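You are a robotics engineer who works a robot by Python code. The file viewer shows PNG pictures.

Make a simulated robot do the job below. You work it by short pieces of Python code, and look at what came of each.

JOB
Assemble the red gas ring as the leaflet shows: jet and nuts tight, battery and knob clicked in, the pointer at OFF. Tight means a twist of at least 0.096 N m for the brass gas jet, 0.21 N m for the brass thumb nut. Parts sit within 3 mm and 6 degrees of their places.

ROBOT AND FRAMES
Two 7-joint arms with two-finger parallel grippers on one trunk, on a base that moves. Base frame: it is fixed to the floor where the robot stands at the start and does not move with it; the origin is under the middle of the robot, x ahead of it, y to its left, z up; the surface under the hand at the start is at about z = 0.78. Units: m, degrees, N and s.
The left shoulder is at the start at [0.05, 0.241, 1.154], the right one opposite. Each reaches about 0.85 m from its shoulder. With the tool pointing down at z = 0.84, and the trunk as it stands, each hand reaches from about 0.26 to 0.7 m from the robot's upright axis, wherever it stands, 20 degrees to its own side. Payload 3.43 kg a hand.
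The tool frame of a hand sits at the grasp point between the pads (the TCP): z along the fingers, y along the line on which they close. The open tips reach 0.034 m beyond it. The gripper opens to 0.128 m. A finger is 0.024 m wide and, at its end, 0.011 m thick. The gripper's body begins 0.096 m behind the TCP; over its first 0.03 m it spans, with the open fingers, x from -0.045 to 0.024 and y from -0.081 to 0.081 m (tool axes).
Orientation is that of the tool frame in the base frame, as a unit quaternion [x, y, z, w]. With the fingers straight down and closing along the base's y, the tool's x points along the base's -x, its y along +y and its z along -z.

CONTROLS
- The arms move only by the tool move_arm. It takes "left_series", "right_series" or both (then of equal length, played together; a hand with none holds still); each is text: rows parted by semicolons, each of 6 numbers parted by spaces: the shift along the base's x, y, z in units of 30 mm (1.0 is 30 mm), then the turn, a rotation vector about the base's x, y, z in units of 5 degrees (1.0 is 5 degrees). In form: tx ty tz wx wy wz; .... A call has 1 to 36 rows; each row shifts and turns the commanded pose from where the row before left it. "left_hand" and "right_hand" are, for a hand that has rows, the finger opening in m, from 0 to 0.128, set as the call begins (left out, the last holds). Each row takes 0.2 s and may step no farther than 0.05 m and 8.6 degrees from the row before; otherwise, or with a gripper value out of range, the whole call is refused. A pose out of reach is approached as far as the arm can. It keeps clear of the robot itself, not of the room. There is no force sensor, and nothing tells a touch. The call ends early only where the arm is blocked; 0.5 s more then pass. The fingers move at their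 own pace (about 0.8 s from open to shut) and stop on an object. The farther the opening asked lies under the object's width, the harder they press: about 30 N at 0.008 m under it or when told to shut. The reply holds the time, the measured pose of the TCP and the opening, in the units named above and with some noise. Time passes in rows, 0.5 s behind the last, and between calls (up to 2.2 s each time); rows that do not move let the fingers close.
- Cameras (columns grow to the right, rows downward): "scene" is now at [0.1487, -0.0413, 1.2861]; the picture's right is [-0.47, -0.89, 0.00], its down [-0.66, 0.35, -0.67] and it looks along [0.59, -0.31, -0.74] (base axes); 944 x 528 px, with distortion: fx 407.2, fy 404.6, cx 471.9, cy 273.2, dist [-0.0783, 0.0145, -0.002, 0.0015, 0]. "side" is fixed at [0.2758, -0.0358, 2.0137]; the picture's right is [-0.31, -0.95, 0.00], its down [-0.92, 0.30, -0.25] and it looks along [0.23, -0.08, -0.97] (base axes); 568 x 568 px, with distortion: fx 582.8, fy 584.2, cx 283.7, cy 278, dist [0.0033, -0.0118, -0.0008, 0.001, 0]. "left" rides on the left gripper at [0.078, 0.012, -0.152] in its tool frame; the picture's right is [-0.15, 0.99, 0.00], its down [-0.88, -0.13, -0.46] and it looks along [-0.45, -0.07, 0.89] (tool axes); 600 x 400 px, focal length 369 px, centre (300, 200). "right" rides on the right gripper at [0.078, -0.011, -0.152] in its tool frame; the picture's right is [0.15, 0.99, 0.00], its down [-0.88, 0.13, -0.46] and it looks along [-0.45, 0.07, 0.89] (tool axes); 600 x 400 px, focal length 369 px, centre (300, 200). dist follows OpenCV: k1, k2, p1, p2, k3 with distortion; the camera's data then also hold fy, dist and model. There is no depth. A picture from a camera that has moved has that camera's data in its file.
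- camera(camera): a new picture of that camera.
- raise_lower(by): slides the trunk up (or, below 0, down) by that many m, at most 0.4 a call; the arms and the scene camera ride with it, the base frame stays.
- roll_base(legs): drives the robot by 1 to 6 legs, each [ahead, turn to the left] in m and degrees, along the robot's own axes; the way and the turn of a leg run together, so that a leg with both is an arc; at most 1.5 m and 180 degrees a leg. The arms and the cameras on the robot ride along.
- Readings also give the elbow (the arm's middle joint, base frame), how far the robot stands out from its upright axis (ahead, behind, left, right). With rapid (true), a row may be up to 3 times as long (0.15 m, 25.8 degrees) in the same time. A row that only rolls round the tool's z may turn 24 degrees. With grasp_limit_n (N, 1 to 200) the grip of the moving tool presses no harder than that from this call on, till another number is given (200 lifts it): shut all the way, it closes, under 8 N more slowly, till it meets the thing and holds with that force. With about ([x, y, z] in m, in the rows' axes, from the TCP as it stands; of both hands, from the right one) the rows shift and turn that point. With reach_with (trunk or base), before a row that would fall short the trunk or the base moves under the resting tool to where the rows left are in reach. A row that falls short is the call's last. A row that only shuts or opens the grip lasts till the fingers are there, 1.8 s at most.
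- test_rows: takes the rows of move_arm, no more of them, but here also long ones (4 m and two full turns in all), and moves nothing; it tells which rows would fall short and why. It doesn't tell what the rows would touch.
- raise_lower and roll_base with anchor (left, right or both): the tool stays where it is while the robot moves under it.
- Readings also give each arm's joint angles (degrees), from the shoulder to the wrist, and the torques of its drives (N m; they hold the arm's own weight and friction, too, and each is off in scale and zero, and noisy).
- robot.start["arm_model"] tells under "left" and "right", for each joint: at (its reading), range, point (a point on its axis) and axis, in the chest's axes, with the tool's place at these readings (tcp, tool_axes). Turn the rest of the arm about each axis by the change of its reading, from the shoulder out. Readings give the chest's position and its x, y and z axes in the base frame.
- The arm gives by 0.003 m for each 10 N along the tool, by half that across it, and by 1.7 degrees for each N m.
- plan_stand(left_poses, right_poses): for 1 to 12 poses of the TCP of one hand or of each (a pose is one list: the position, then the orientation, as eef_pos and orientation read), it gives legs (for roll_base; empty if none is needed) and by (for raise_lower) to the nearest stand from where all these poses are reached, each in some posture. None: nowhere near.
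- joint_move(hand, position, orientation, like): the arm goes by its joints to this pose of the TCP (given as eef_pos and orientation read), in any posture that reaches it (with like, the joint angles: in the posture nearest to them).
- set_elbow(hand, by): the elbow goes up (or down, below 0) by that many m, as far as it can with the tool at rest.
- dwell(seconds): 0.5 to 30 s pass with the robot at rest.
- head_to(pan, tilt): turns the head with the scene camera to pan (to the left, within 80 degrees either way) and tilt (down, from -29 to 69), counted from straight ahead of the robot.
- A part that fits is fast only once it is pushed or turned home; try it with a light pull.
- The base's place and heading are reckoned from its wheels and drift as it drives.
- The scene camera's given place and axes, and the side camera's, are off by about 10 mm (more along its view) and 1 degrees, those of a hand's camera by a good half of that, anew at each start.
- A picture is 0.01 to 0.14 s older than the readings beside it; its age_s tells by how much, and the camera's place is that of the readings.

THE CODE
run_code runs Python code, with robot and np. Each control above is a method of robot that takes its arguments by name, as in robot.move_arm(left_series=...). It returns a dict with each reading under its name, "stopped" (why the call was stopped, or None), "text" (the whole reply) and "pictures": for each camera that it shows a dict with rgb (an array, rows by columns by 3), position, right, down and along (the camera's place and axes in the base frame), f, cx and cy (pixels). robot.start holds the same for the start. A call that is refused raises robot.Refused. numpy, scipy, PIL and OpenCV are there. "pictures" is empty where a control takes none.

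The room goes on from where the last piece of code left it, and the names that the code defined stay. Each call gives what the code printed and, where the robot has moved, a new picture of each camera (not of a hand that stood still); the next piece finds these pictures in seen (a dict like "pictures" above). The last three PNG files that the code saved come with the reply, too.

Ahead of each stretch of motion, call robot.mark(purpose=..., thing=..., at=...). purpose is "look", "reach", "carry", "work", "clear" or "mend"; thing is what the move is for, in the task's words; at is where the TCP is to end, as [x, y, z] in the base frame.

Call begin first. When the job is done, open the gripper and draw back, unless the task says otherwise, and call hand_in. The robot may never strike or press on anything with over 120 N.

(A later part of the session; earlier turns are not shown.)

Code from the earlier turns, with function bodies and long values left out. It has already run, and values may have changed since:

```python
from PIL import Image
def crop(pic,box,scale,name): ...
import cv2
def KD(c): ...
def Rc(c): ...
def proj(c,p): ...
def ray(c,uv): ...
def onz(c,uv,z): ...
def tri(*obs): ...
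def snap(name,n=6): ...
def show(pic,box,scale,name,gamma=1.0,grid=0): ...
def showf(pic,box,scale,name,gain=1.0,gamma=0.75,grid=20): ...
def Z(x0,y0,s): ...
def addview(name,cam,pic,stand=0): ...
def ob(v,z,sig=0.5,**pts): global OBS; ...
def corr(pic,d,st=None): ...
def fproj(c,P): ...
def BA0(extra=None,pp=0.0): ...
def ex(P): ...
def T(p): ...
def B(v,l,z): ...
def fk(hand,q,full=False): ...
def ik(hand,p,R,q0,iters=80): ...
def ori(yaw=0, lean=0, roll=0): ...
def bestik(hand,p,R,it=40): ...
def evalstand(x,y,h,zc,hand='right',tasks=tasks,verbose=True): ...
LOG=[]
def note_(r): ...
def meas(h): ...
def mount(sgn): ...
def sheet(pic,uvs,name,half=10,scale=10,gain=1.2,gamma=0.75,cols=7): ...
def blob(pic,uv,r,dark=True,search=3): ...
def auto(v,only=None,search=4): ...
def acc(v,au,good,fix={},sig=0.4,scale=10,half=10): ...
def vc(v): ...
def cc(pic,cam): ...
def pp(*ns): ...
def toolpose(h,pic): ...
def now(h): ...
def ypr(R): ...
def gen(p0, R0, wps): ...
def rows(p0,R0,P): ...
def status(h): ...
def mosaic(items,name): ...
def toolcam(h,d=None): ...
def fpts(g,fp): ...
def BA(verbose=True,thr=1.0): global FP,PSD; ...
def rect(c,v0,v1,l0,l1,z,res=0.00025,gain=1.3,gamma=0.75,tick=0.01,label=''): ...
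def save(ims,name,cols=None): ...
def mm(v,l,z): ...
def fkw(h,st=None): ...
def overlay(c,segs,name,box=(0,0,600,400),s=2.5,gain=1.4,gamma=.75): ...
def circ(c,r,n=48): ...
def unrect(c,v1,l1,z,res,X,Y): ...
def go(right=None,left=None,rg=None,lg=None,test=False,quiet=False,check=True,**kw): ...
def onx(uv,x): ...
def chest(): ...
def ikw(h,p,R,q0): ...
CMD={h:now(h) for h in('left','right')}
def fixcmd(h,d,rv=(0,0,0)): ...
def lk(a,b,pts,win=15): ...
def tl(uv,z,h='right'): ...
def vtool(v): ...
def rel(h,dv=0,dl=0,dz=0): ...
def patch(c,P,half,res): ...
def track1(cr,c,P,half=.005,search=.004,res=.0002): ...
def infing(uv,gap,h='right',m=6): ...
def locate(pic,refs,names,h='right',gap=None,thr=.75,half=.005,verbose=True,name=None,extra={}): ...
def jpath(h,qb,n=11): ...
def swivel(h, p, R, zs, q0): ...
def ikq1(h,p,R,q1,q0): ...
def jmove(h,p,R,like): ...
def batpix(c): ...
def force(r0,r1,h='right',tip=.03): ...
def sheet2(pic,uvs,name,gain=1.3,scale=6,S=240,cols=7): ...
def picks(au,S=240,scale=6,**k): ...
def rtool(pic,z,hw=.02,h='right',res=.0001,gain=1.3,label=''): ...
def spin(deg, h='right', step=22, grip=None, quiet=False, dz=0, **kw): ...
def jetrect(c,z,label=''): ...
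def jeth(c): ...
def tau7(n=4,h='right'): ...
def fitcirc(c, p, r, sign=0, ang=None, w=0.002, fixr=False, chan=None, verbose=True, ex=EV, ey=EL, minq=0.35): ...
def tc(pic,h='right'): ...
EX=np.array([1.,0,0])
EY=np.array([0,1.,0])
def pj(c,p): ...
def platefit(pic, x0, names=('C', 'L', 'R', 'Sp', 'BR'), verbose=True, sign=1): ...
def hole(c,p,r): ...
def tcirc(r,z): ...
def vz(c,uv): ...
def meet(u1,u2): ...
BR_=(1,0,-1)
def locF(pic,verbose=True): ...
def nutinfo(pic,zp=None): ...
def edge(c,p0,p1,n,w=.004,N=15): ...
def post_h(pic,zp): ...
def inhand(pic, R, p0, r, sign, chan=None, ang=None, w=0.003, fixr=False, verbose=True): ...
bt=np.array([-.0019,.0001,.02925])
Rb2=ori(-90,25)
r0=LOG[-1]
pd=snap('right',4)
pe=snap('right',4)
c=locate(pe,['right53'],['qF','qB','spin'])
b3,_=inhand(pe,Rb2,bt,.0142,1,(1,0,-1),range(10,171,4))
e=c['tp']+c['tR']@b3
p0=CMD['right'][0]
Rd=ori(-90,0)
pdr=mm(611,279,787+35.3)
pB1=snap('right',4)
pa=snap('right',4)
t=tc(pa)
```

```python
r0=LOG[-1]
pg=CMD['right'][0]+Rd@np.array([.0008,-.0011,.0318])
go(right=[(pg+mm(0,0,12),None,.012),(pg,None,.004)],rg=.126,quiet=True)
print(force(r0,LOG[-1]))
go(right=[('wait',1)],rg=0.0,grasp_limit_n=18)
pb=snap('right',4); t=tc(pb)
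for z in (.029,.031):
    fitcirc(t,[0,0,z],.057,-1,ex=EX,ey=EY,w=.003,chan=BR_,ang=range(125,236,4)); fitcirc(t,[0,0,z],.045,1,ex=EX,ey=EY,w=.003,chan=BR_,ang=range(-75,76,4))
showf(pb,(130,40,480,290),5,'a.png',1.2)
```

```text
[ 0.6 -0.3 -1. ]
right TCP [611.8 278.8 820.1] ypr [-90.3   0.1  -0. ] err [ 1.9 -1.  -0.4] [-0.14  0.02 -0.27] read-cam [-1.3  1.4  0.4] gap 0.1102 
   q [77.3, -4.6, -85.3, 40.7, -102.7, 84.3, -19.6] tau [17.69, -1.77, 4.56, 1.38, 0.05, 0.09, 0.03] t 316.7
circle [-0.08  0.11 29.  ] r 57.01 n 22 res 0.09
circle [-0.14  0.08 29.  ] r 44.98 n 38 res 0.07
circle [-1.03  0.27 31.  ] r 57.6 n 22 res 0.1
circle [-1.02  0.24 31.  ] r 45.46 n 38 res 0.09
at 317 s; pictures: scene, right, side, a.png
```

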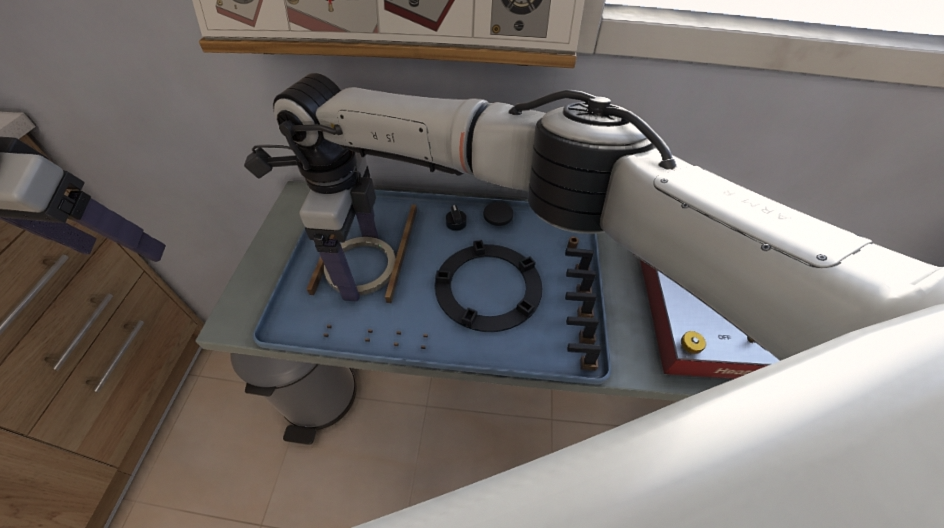

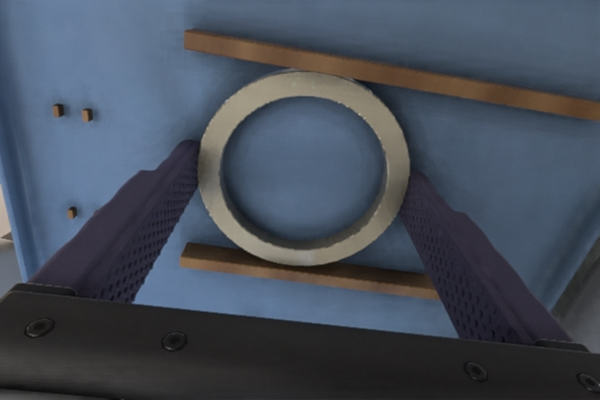

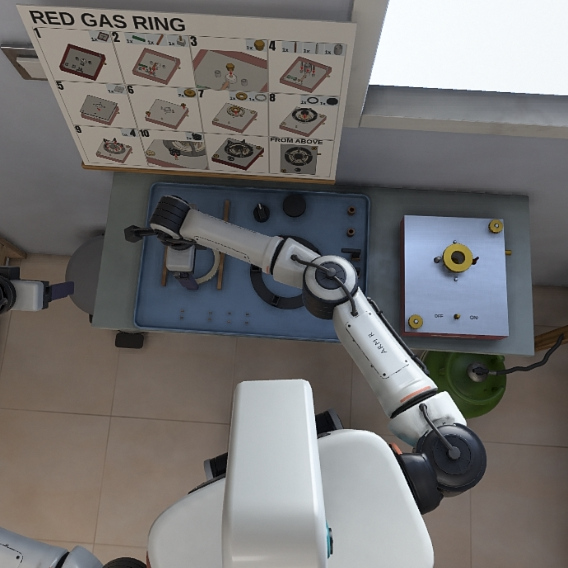

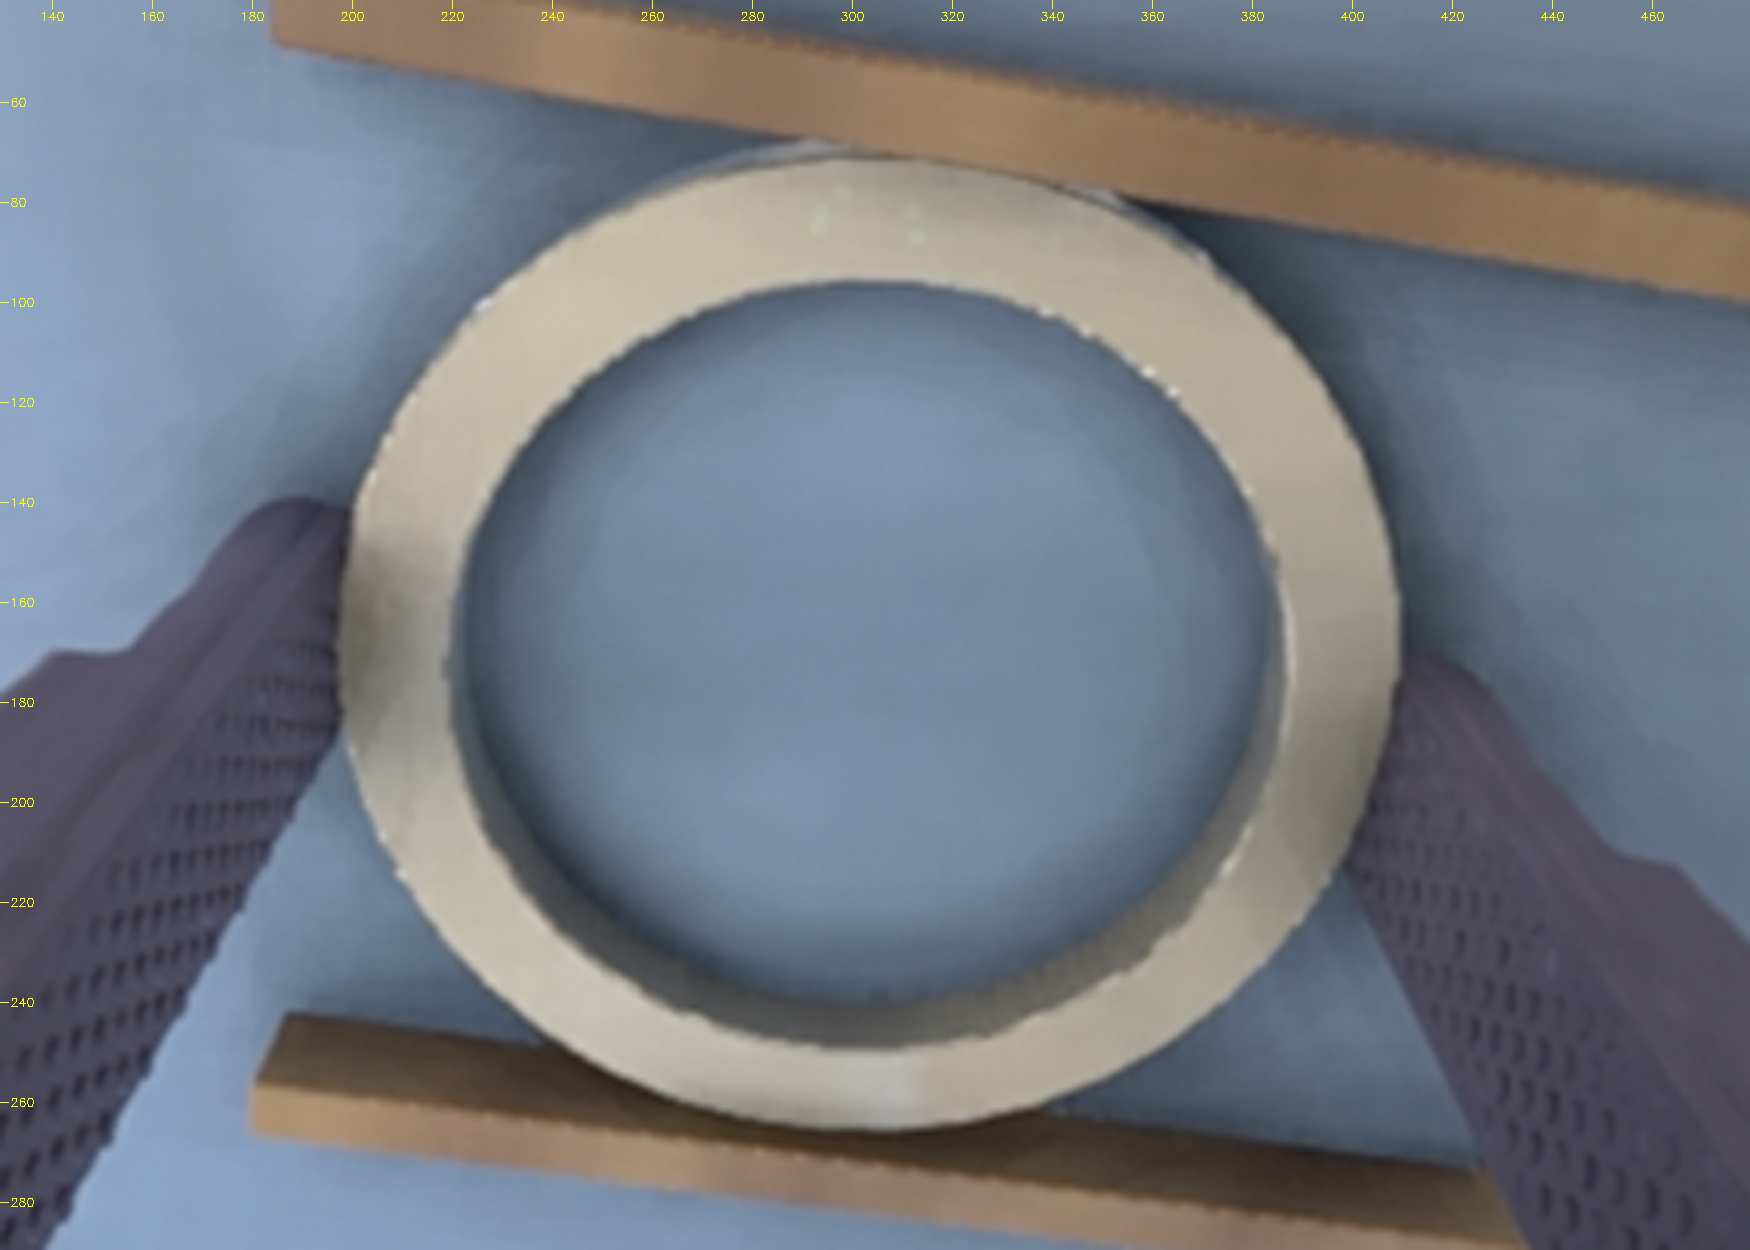

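```python
p0=CMD['right'][0]
tgt=mm(619.5,-271.2,843+37)
robot.mark(purpose='carry',thing='drip ring',at=(tgt-mm(0,0,12)).tolist())
path=[(p0+mm(0,0,24),None,.008),(p0+mm(-6,-35,58),None,.03),(mm(604,-60,912),None,.045),(mm(618,-245,920),None,.04),(tgt+mm(0,0,34),None,.018),(tgt,None,.012)]
go(right=path)
pc=snap('right',4); t=tc(pc)
fitcirc(t,[0,0,.029],.045,0,ex=EX,ey=EY,w=.003,chan=BR_,ang=range(-75,76,4))
showf(pc,(130,40,480,290),5,'a.png',1.0)
c=locate(pc,['right52'],['qF','qB','spin','postB'])
```

```text
right TCP [ 620.6 -271.8  880.3] ypr [-90.3   0.2  -0. ] err [ 1.1 -0.6  0.3] [-0.18  0.01 -0.26] read-cam [-1.5  0.   0.8] gap 0.1102 
   q [68.9, 92.2, -77.8, 105.4, -91.8, 81.3, -51.5] tau [6.56, 3.89, 6.83, 0.18, 0.03, 0.01, 0.03] t 321.6
circle [-0.11  0.16 29.  ] r 44.99 n 37 res 0.12
located [ 620.4 -271.4  881.1] [-90.24   0.18  -0.03] vs cmd [ 0.9 -0.2  1.1] {'qF': [0.2, -0.2], 'spin': [-0.2, 0.2]}
at 322 s; pictures: scene, right, side, a.png
```

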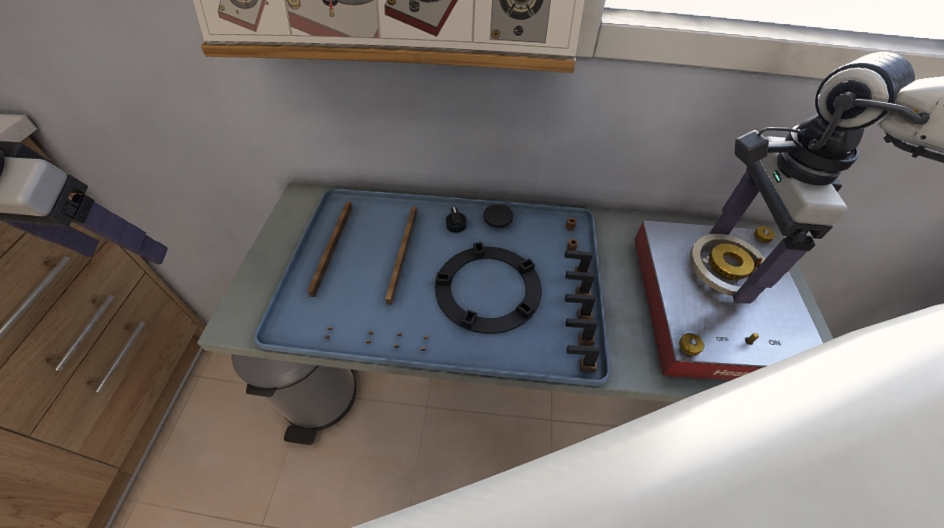

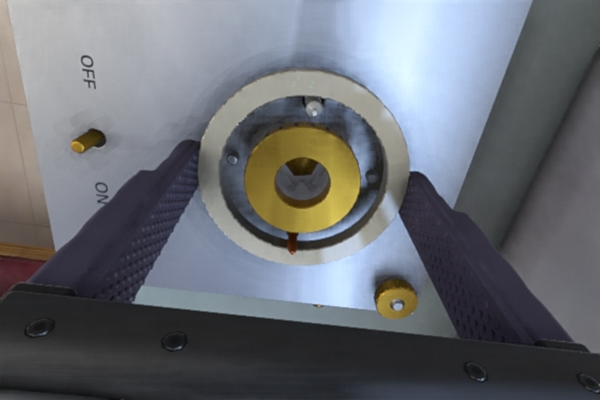

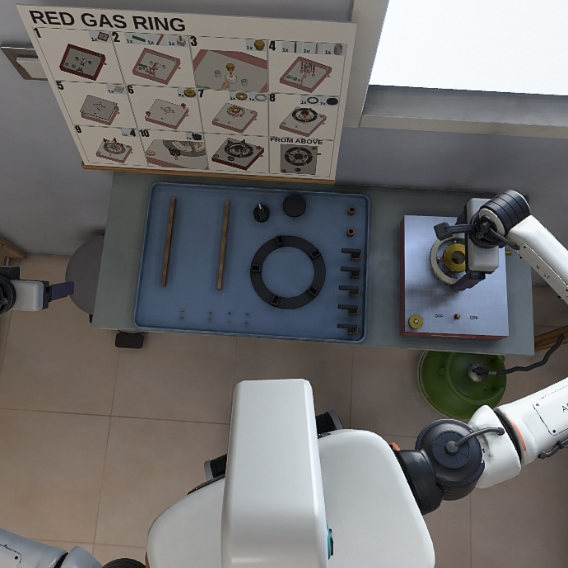

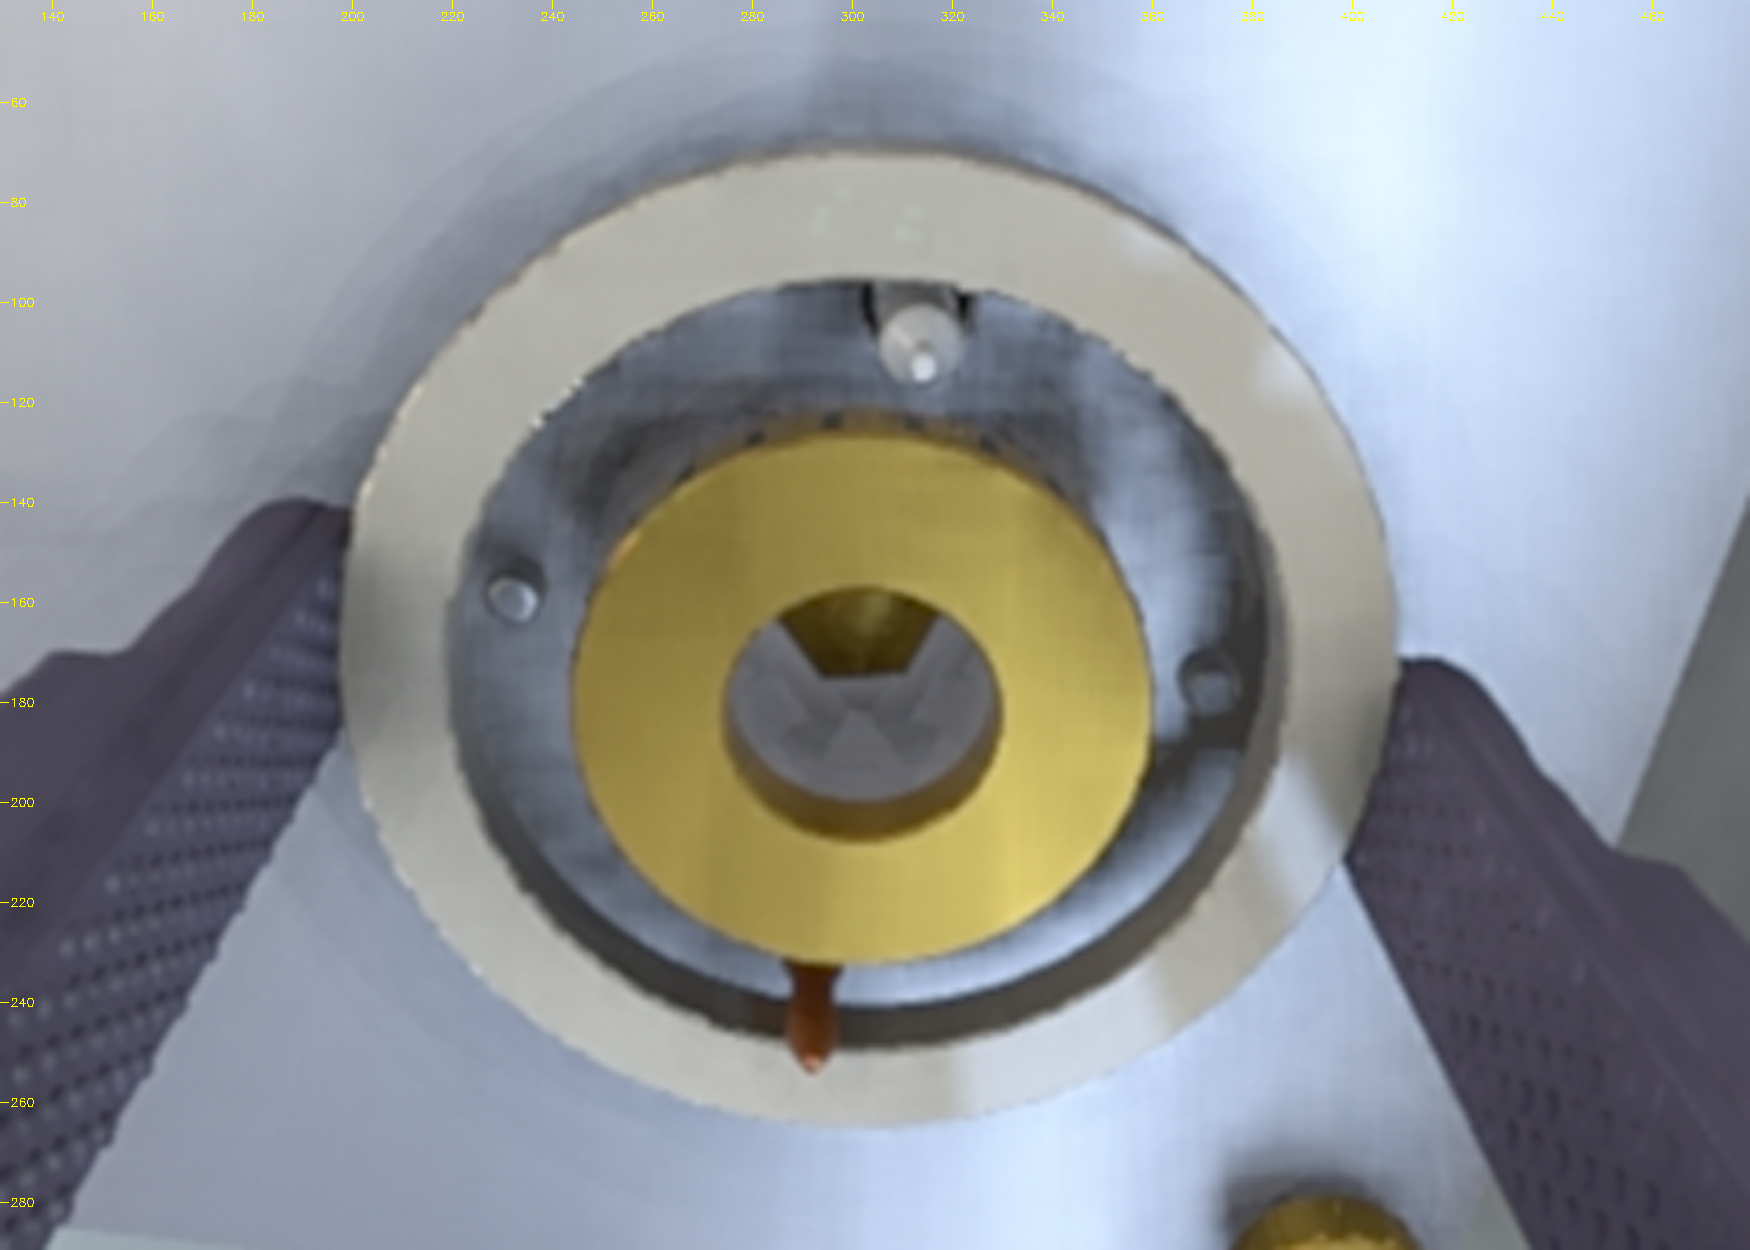

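```python
def onT(t,uv,z):
    return onz(t,uv,z)
a=onT(t,(232.1,159.3),.0445); b=onT(t,(371.4,177.3),.0445); m=(a+b)/2; print(a*1000,b*1000,m*1000)
dl=(m[0]+.0001)*1000; dv=(m[1]-.00012)*1000; print(dv,dl)
dv=np.clip((dv+.25)/2,-1,1); dl=np.clip((dl+.7)/2,-1.2,1.2)
r0=LOG[-1]
go(right=[(rel('right',dv,dl,-4),None,.004),(rel('right',dv,dl,-12.3),None,.003)])
print(force(r0,LOG[-1]))
pd=snap('right',4); t=tc(pd)
fitcirc(t,[0,0,.029],.045,0,ex=EX,ey=EY,w=.003,chan=BR_,ang=range(-75,76,4))
showf(pd,(130,40,480,290),5,'a.png',1.0)
c=locate(pd,['right52'],['qF','qB','spin'])
```

```text
[  0.0467 -40.4997  44.5   ] [ 0.6913 40.5846 44.5   ] [ 0.369   0.0425 44.5   ]
-0.07754567290470045 0.46903525254161627
right TCP [ 619.7 -271.4  868.2] ypr [-90.3   0.2  -0.1] err [ 0.1 -0.8  0.5] [-0.2   0.09 -0.35] read-cam [-0.9 -0.   1.2] gap 0.1102 
   q [67.7, 91.7, -78.7, 105.1, -92.4, 79.3, -51.4] tau [6.45, 4.29, 6.52, 0.57, 0.0, -0.15, 0.1] t 323.0
[-0.   0.1  0.5]
circle [ 0.41  0.04 29.  ] r 44.69 n 38 res 0.09
located [ 620.3 -270.9  869.3] [-90.33   0.2   -0.09] vs cmd [ 0.7 -0.3  1.6] {'qF': [0.3, -0.1], 'spin': [-0.2, 0.1]}
at 323 s; pictures: scene, right, side, a.png
```

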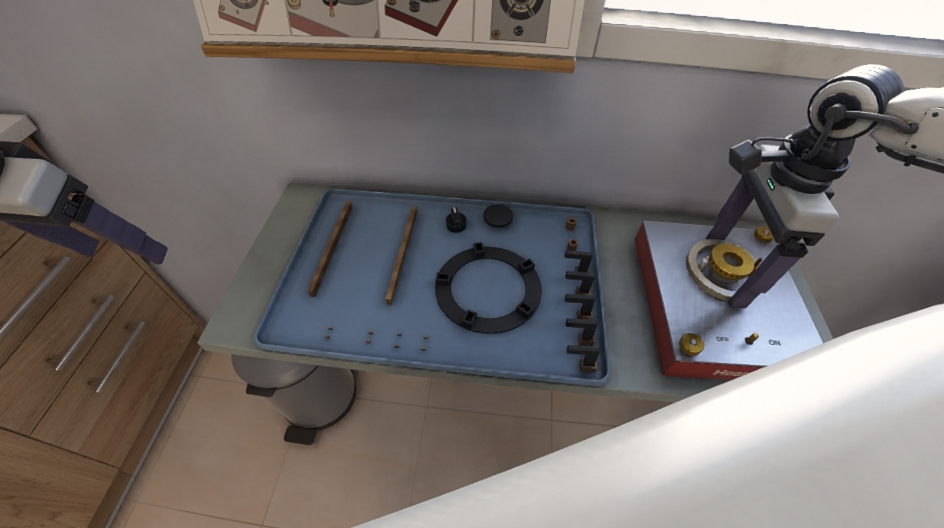

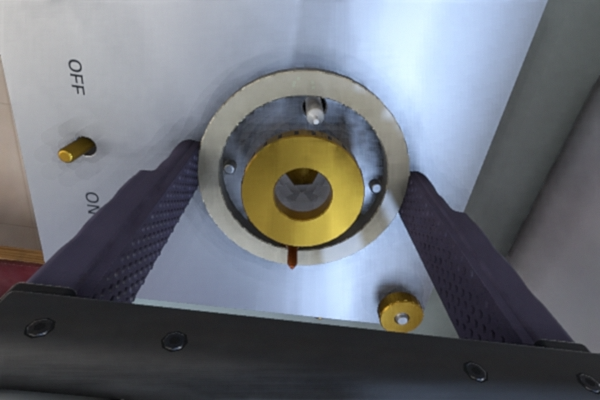

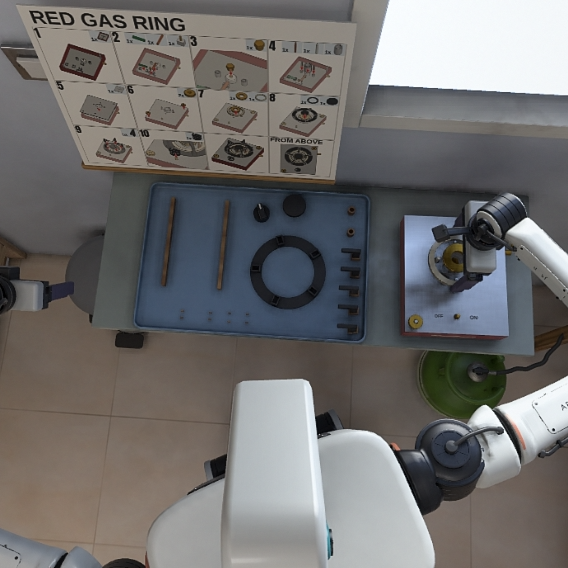

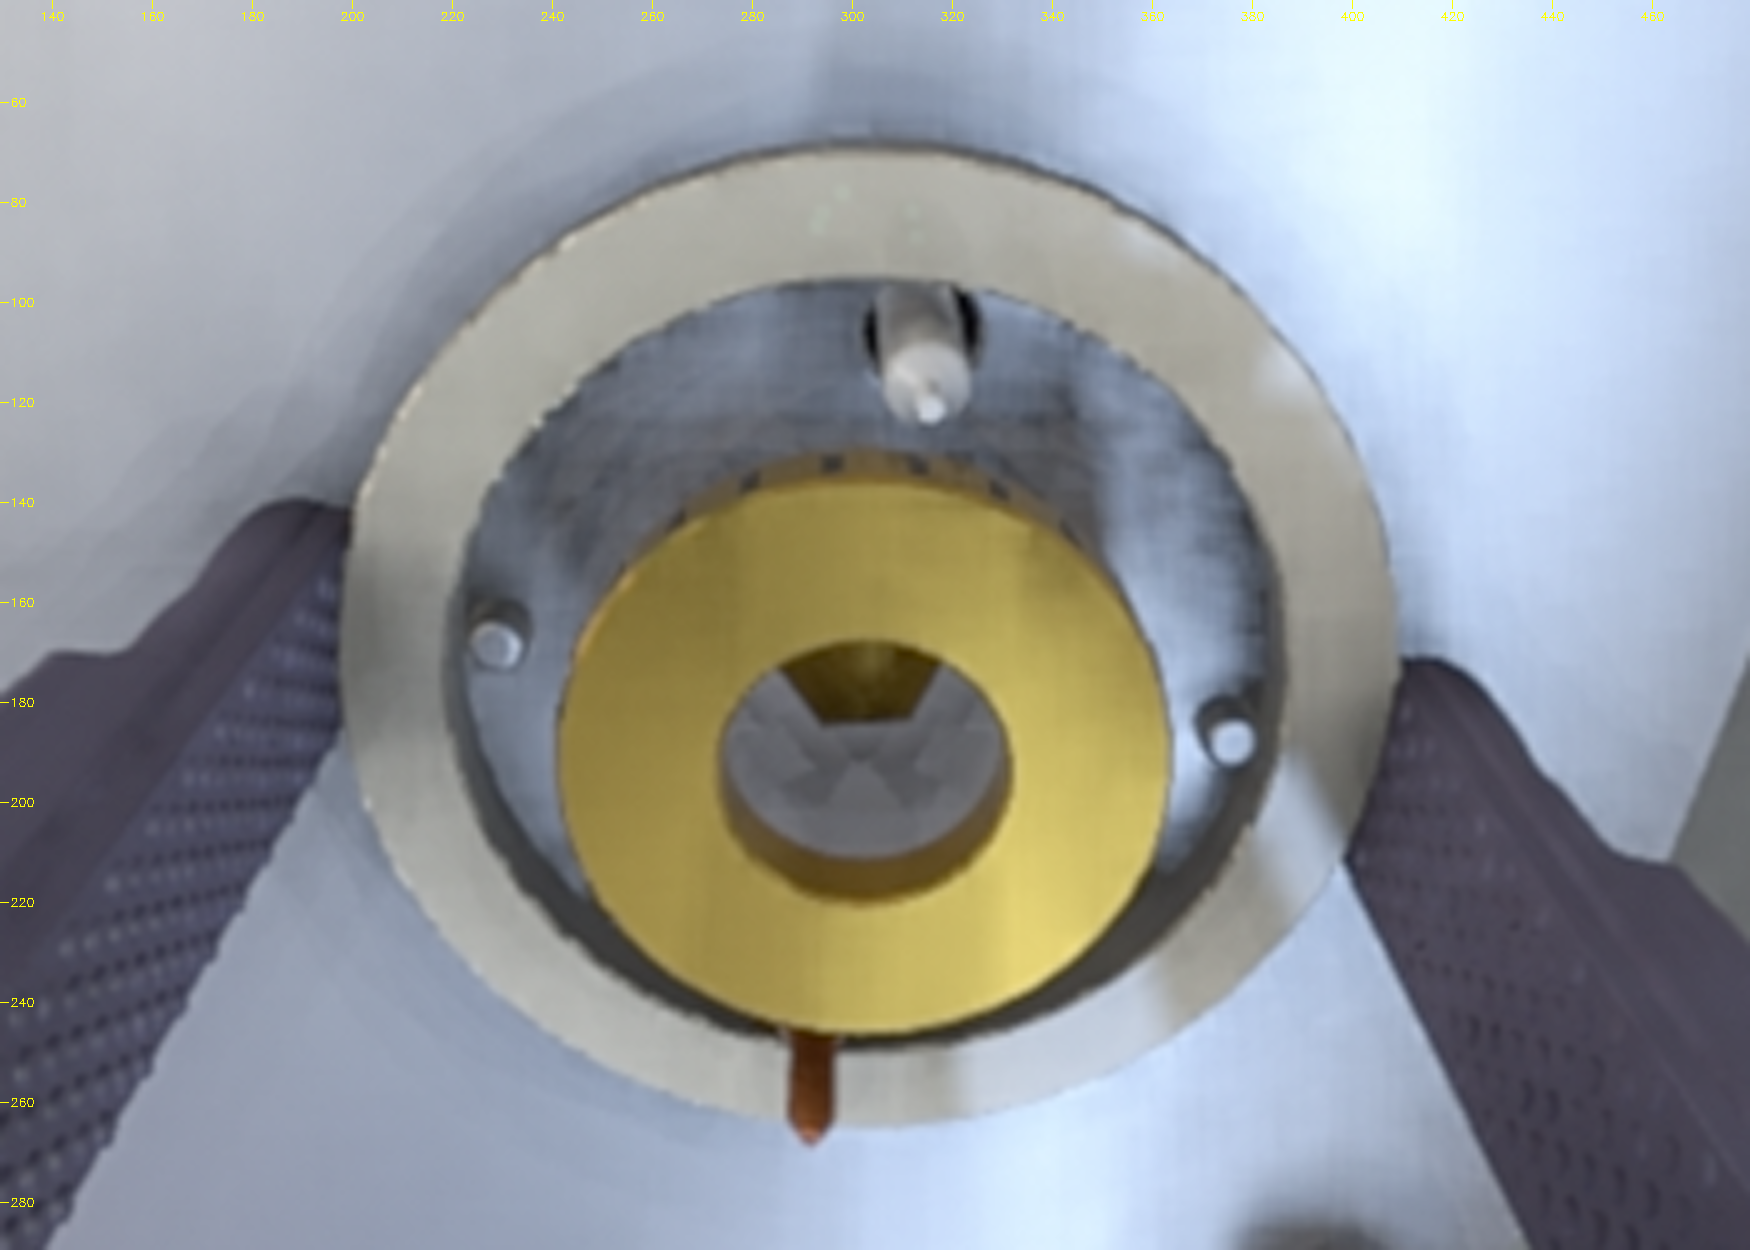

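```python
p0=CMD['right'][0]
robot.mark(purpose='clear',thing='drip ring',at=(p0+mm(0,0,46)).tolist())
go(right=[('wait',2),(p0+mm(0,0,46),None,.023)],rg=.124,quiet=True)
pD1=snap('right',4)
Rtv=ori(-1,0)
ptv=mm(595.6,146.5,791+35.3)
robot.mark(purpose='reach',thing='trivet ring',at=ptv.tolist())
go(right=[(mm(612,-200,922),ori(-76),.035),(ptv+mm(-2,-35,62),ori(-8),.04,8.5),(ptv+mm(0,0,28),Rtv,.027)],rg=.034)
pa=snap('right',5)
showf(pa,(0,0,600,400),2.5,'a.png',1.5)
showf(pD1,(170,30,440,260),6,'b.png',1.0)
```

```text
right TCP [597.7 145.4 853.9] ypr [-1.1 -0.1 -0. ] err [ 2.1 -1.1 -0.4] [-0.03  0.09 -0.14] read-cam [-2.8  0.4  0.3] gap 0.0342 
   q [76.9, 26.0, -83.9, 84.9, -101.5, 89.2, -95.8] tau [15.76, 0.13, 7.23, 1.6, -0.07, 0.0, 0.04] t 327.8
at 328 s; pictures: scene, right, side, a.png, b.png
```

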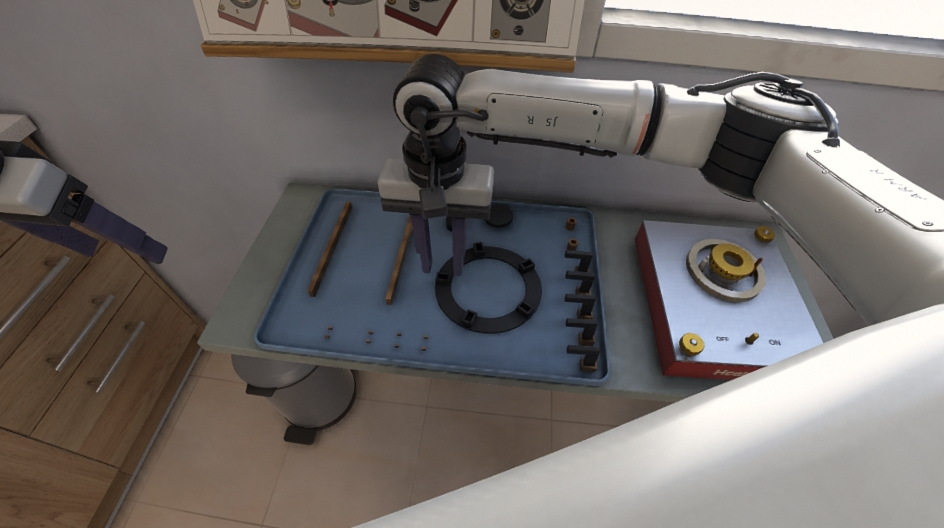

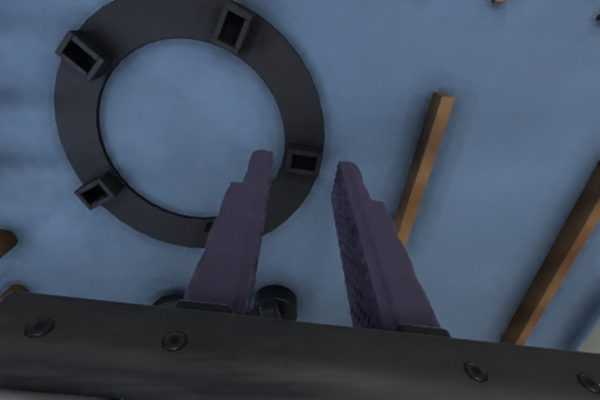

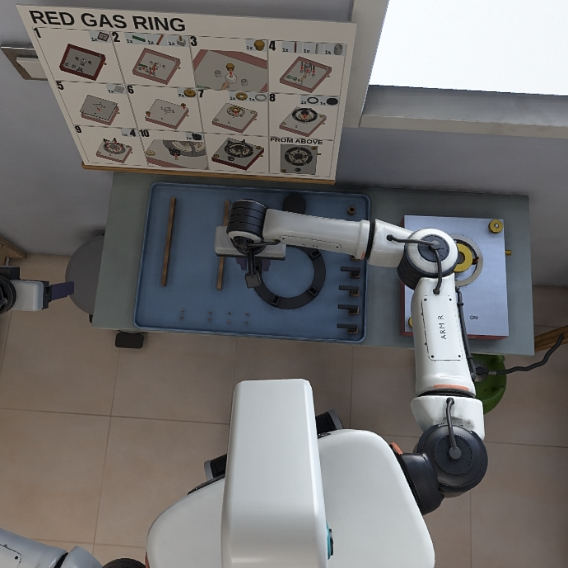

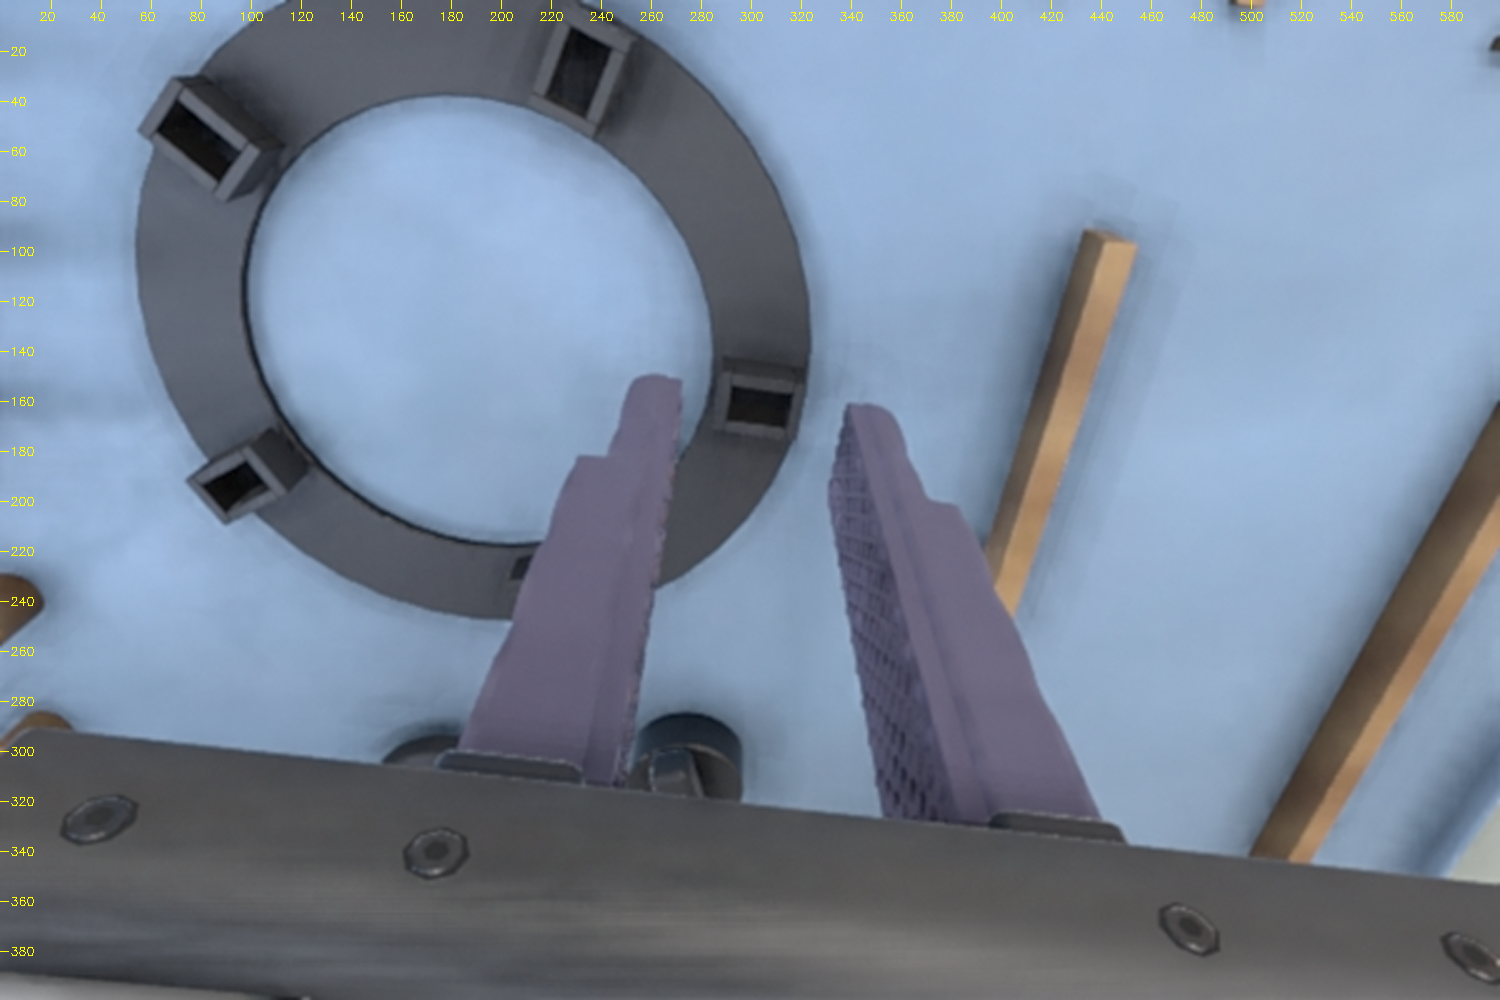

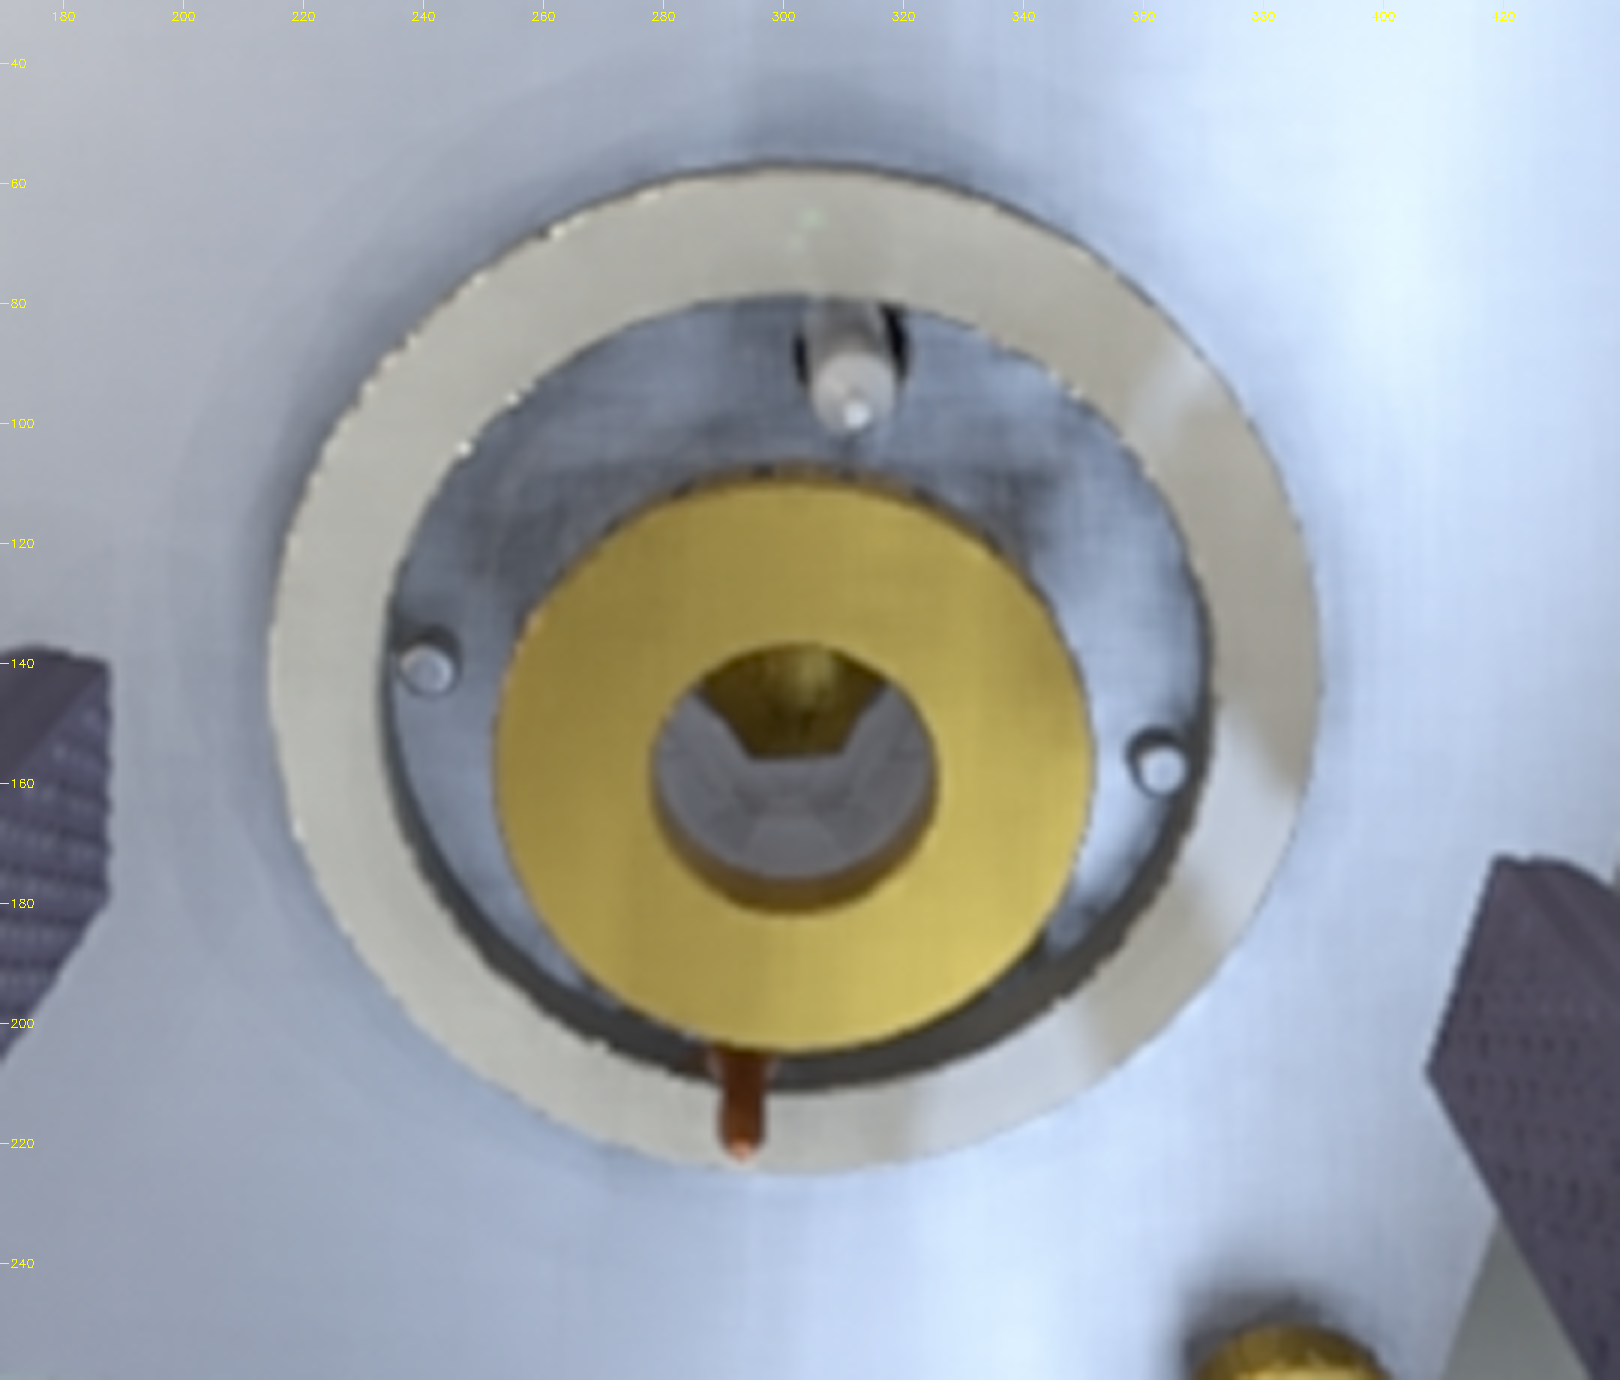

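```python
pTV=pa; t=tc(pa); c=cc(pa,'right')
for z in (.068,.071):
    pi_,ri=fitcirc(t,[0,-.07,z],.058,-1,ex=EX,ey=EY,w=.004,ang=range(-20,101,4))
    po_,ro=fitcirc(t,[0,-.07,z],.082,1,ex=EX,ey=EY,w=.004,ang=list(range(40,80,3))+list(range(190,226,3))+list(range(250,290,3)))
def rt2(pic,z,x0,x1,y0,y1,res=.0001,gain=2.,tick=.01):
    t=tc(pic); X,Y=np.meshgrid(np.arange(x0,x1,res),np.arange(y1,y0,-res),indexing='ij')
    uv=fproj(t,np.stack([X,Y,0*X+z],-1).reshape(-1,3)).reshape(X.shape+(2,)).astype(np.float32)
    im=cv2.remap(pic['f32'].astype(np.float32),uv[...,0],uv[...,1],cv2.INTER_CUBIC); im=(np.clip(im*gain/255,0,1)**.75*255).astype(np.uint8).copy()
    for k in np.arange(np.ceil(y0/tick)*tick,y1,tick):
        u=int(round((y1-k)/res)); cv2.line(im,(u,0),(u,7),(255,255,0),1); cv2.putText(im,'%d'%round(k*1000),(u-10,19),0,.36,(255,255,0),1)
    for k in np.arange(np.ceil(x0/tick)*tick,x1,tick):
        u=int(round((k-x0)/res)); cv2.line(im,(0,u),(7,u),(255,255,0),1); cv2.putText(im,'%d'%round(k*1000),(9,u+4),0,.36,(255,255,0),1)
    im[:,-1]=0; return im
Image.fromarray(rt2(pa,.057,-.06,.09,-.15,.025,.000125,2.6)).save('a.png')
mosaic([(pa,(275,130,335,185),14,2.4),(pa,(70,160,190,230),8,2.4)],'b.png')
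```

```text
circle [  0.69 -68.92  68.  ] r 56.95 n 31 res 0.06
circle [  0.57 -69.04  68.  ] r 81.86 n 40 res 0.11
circle [ -0.41 -69.66  71.  ] r 57.74 n 31 res 0.06
circle [ -0.52 -69.79  71.  ] r 82.97 n 40 res 0.09
at 328 s; pictures: a.png, b.png
```

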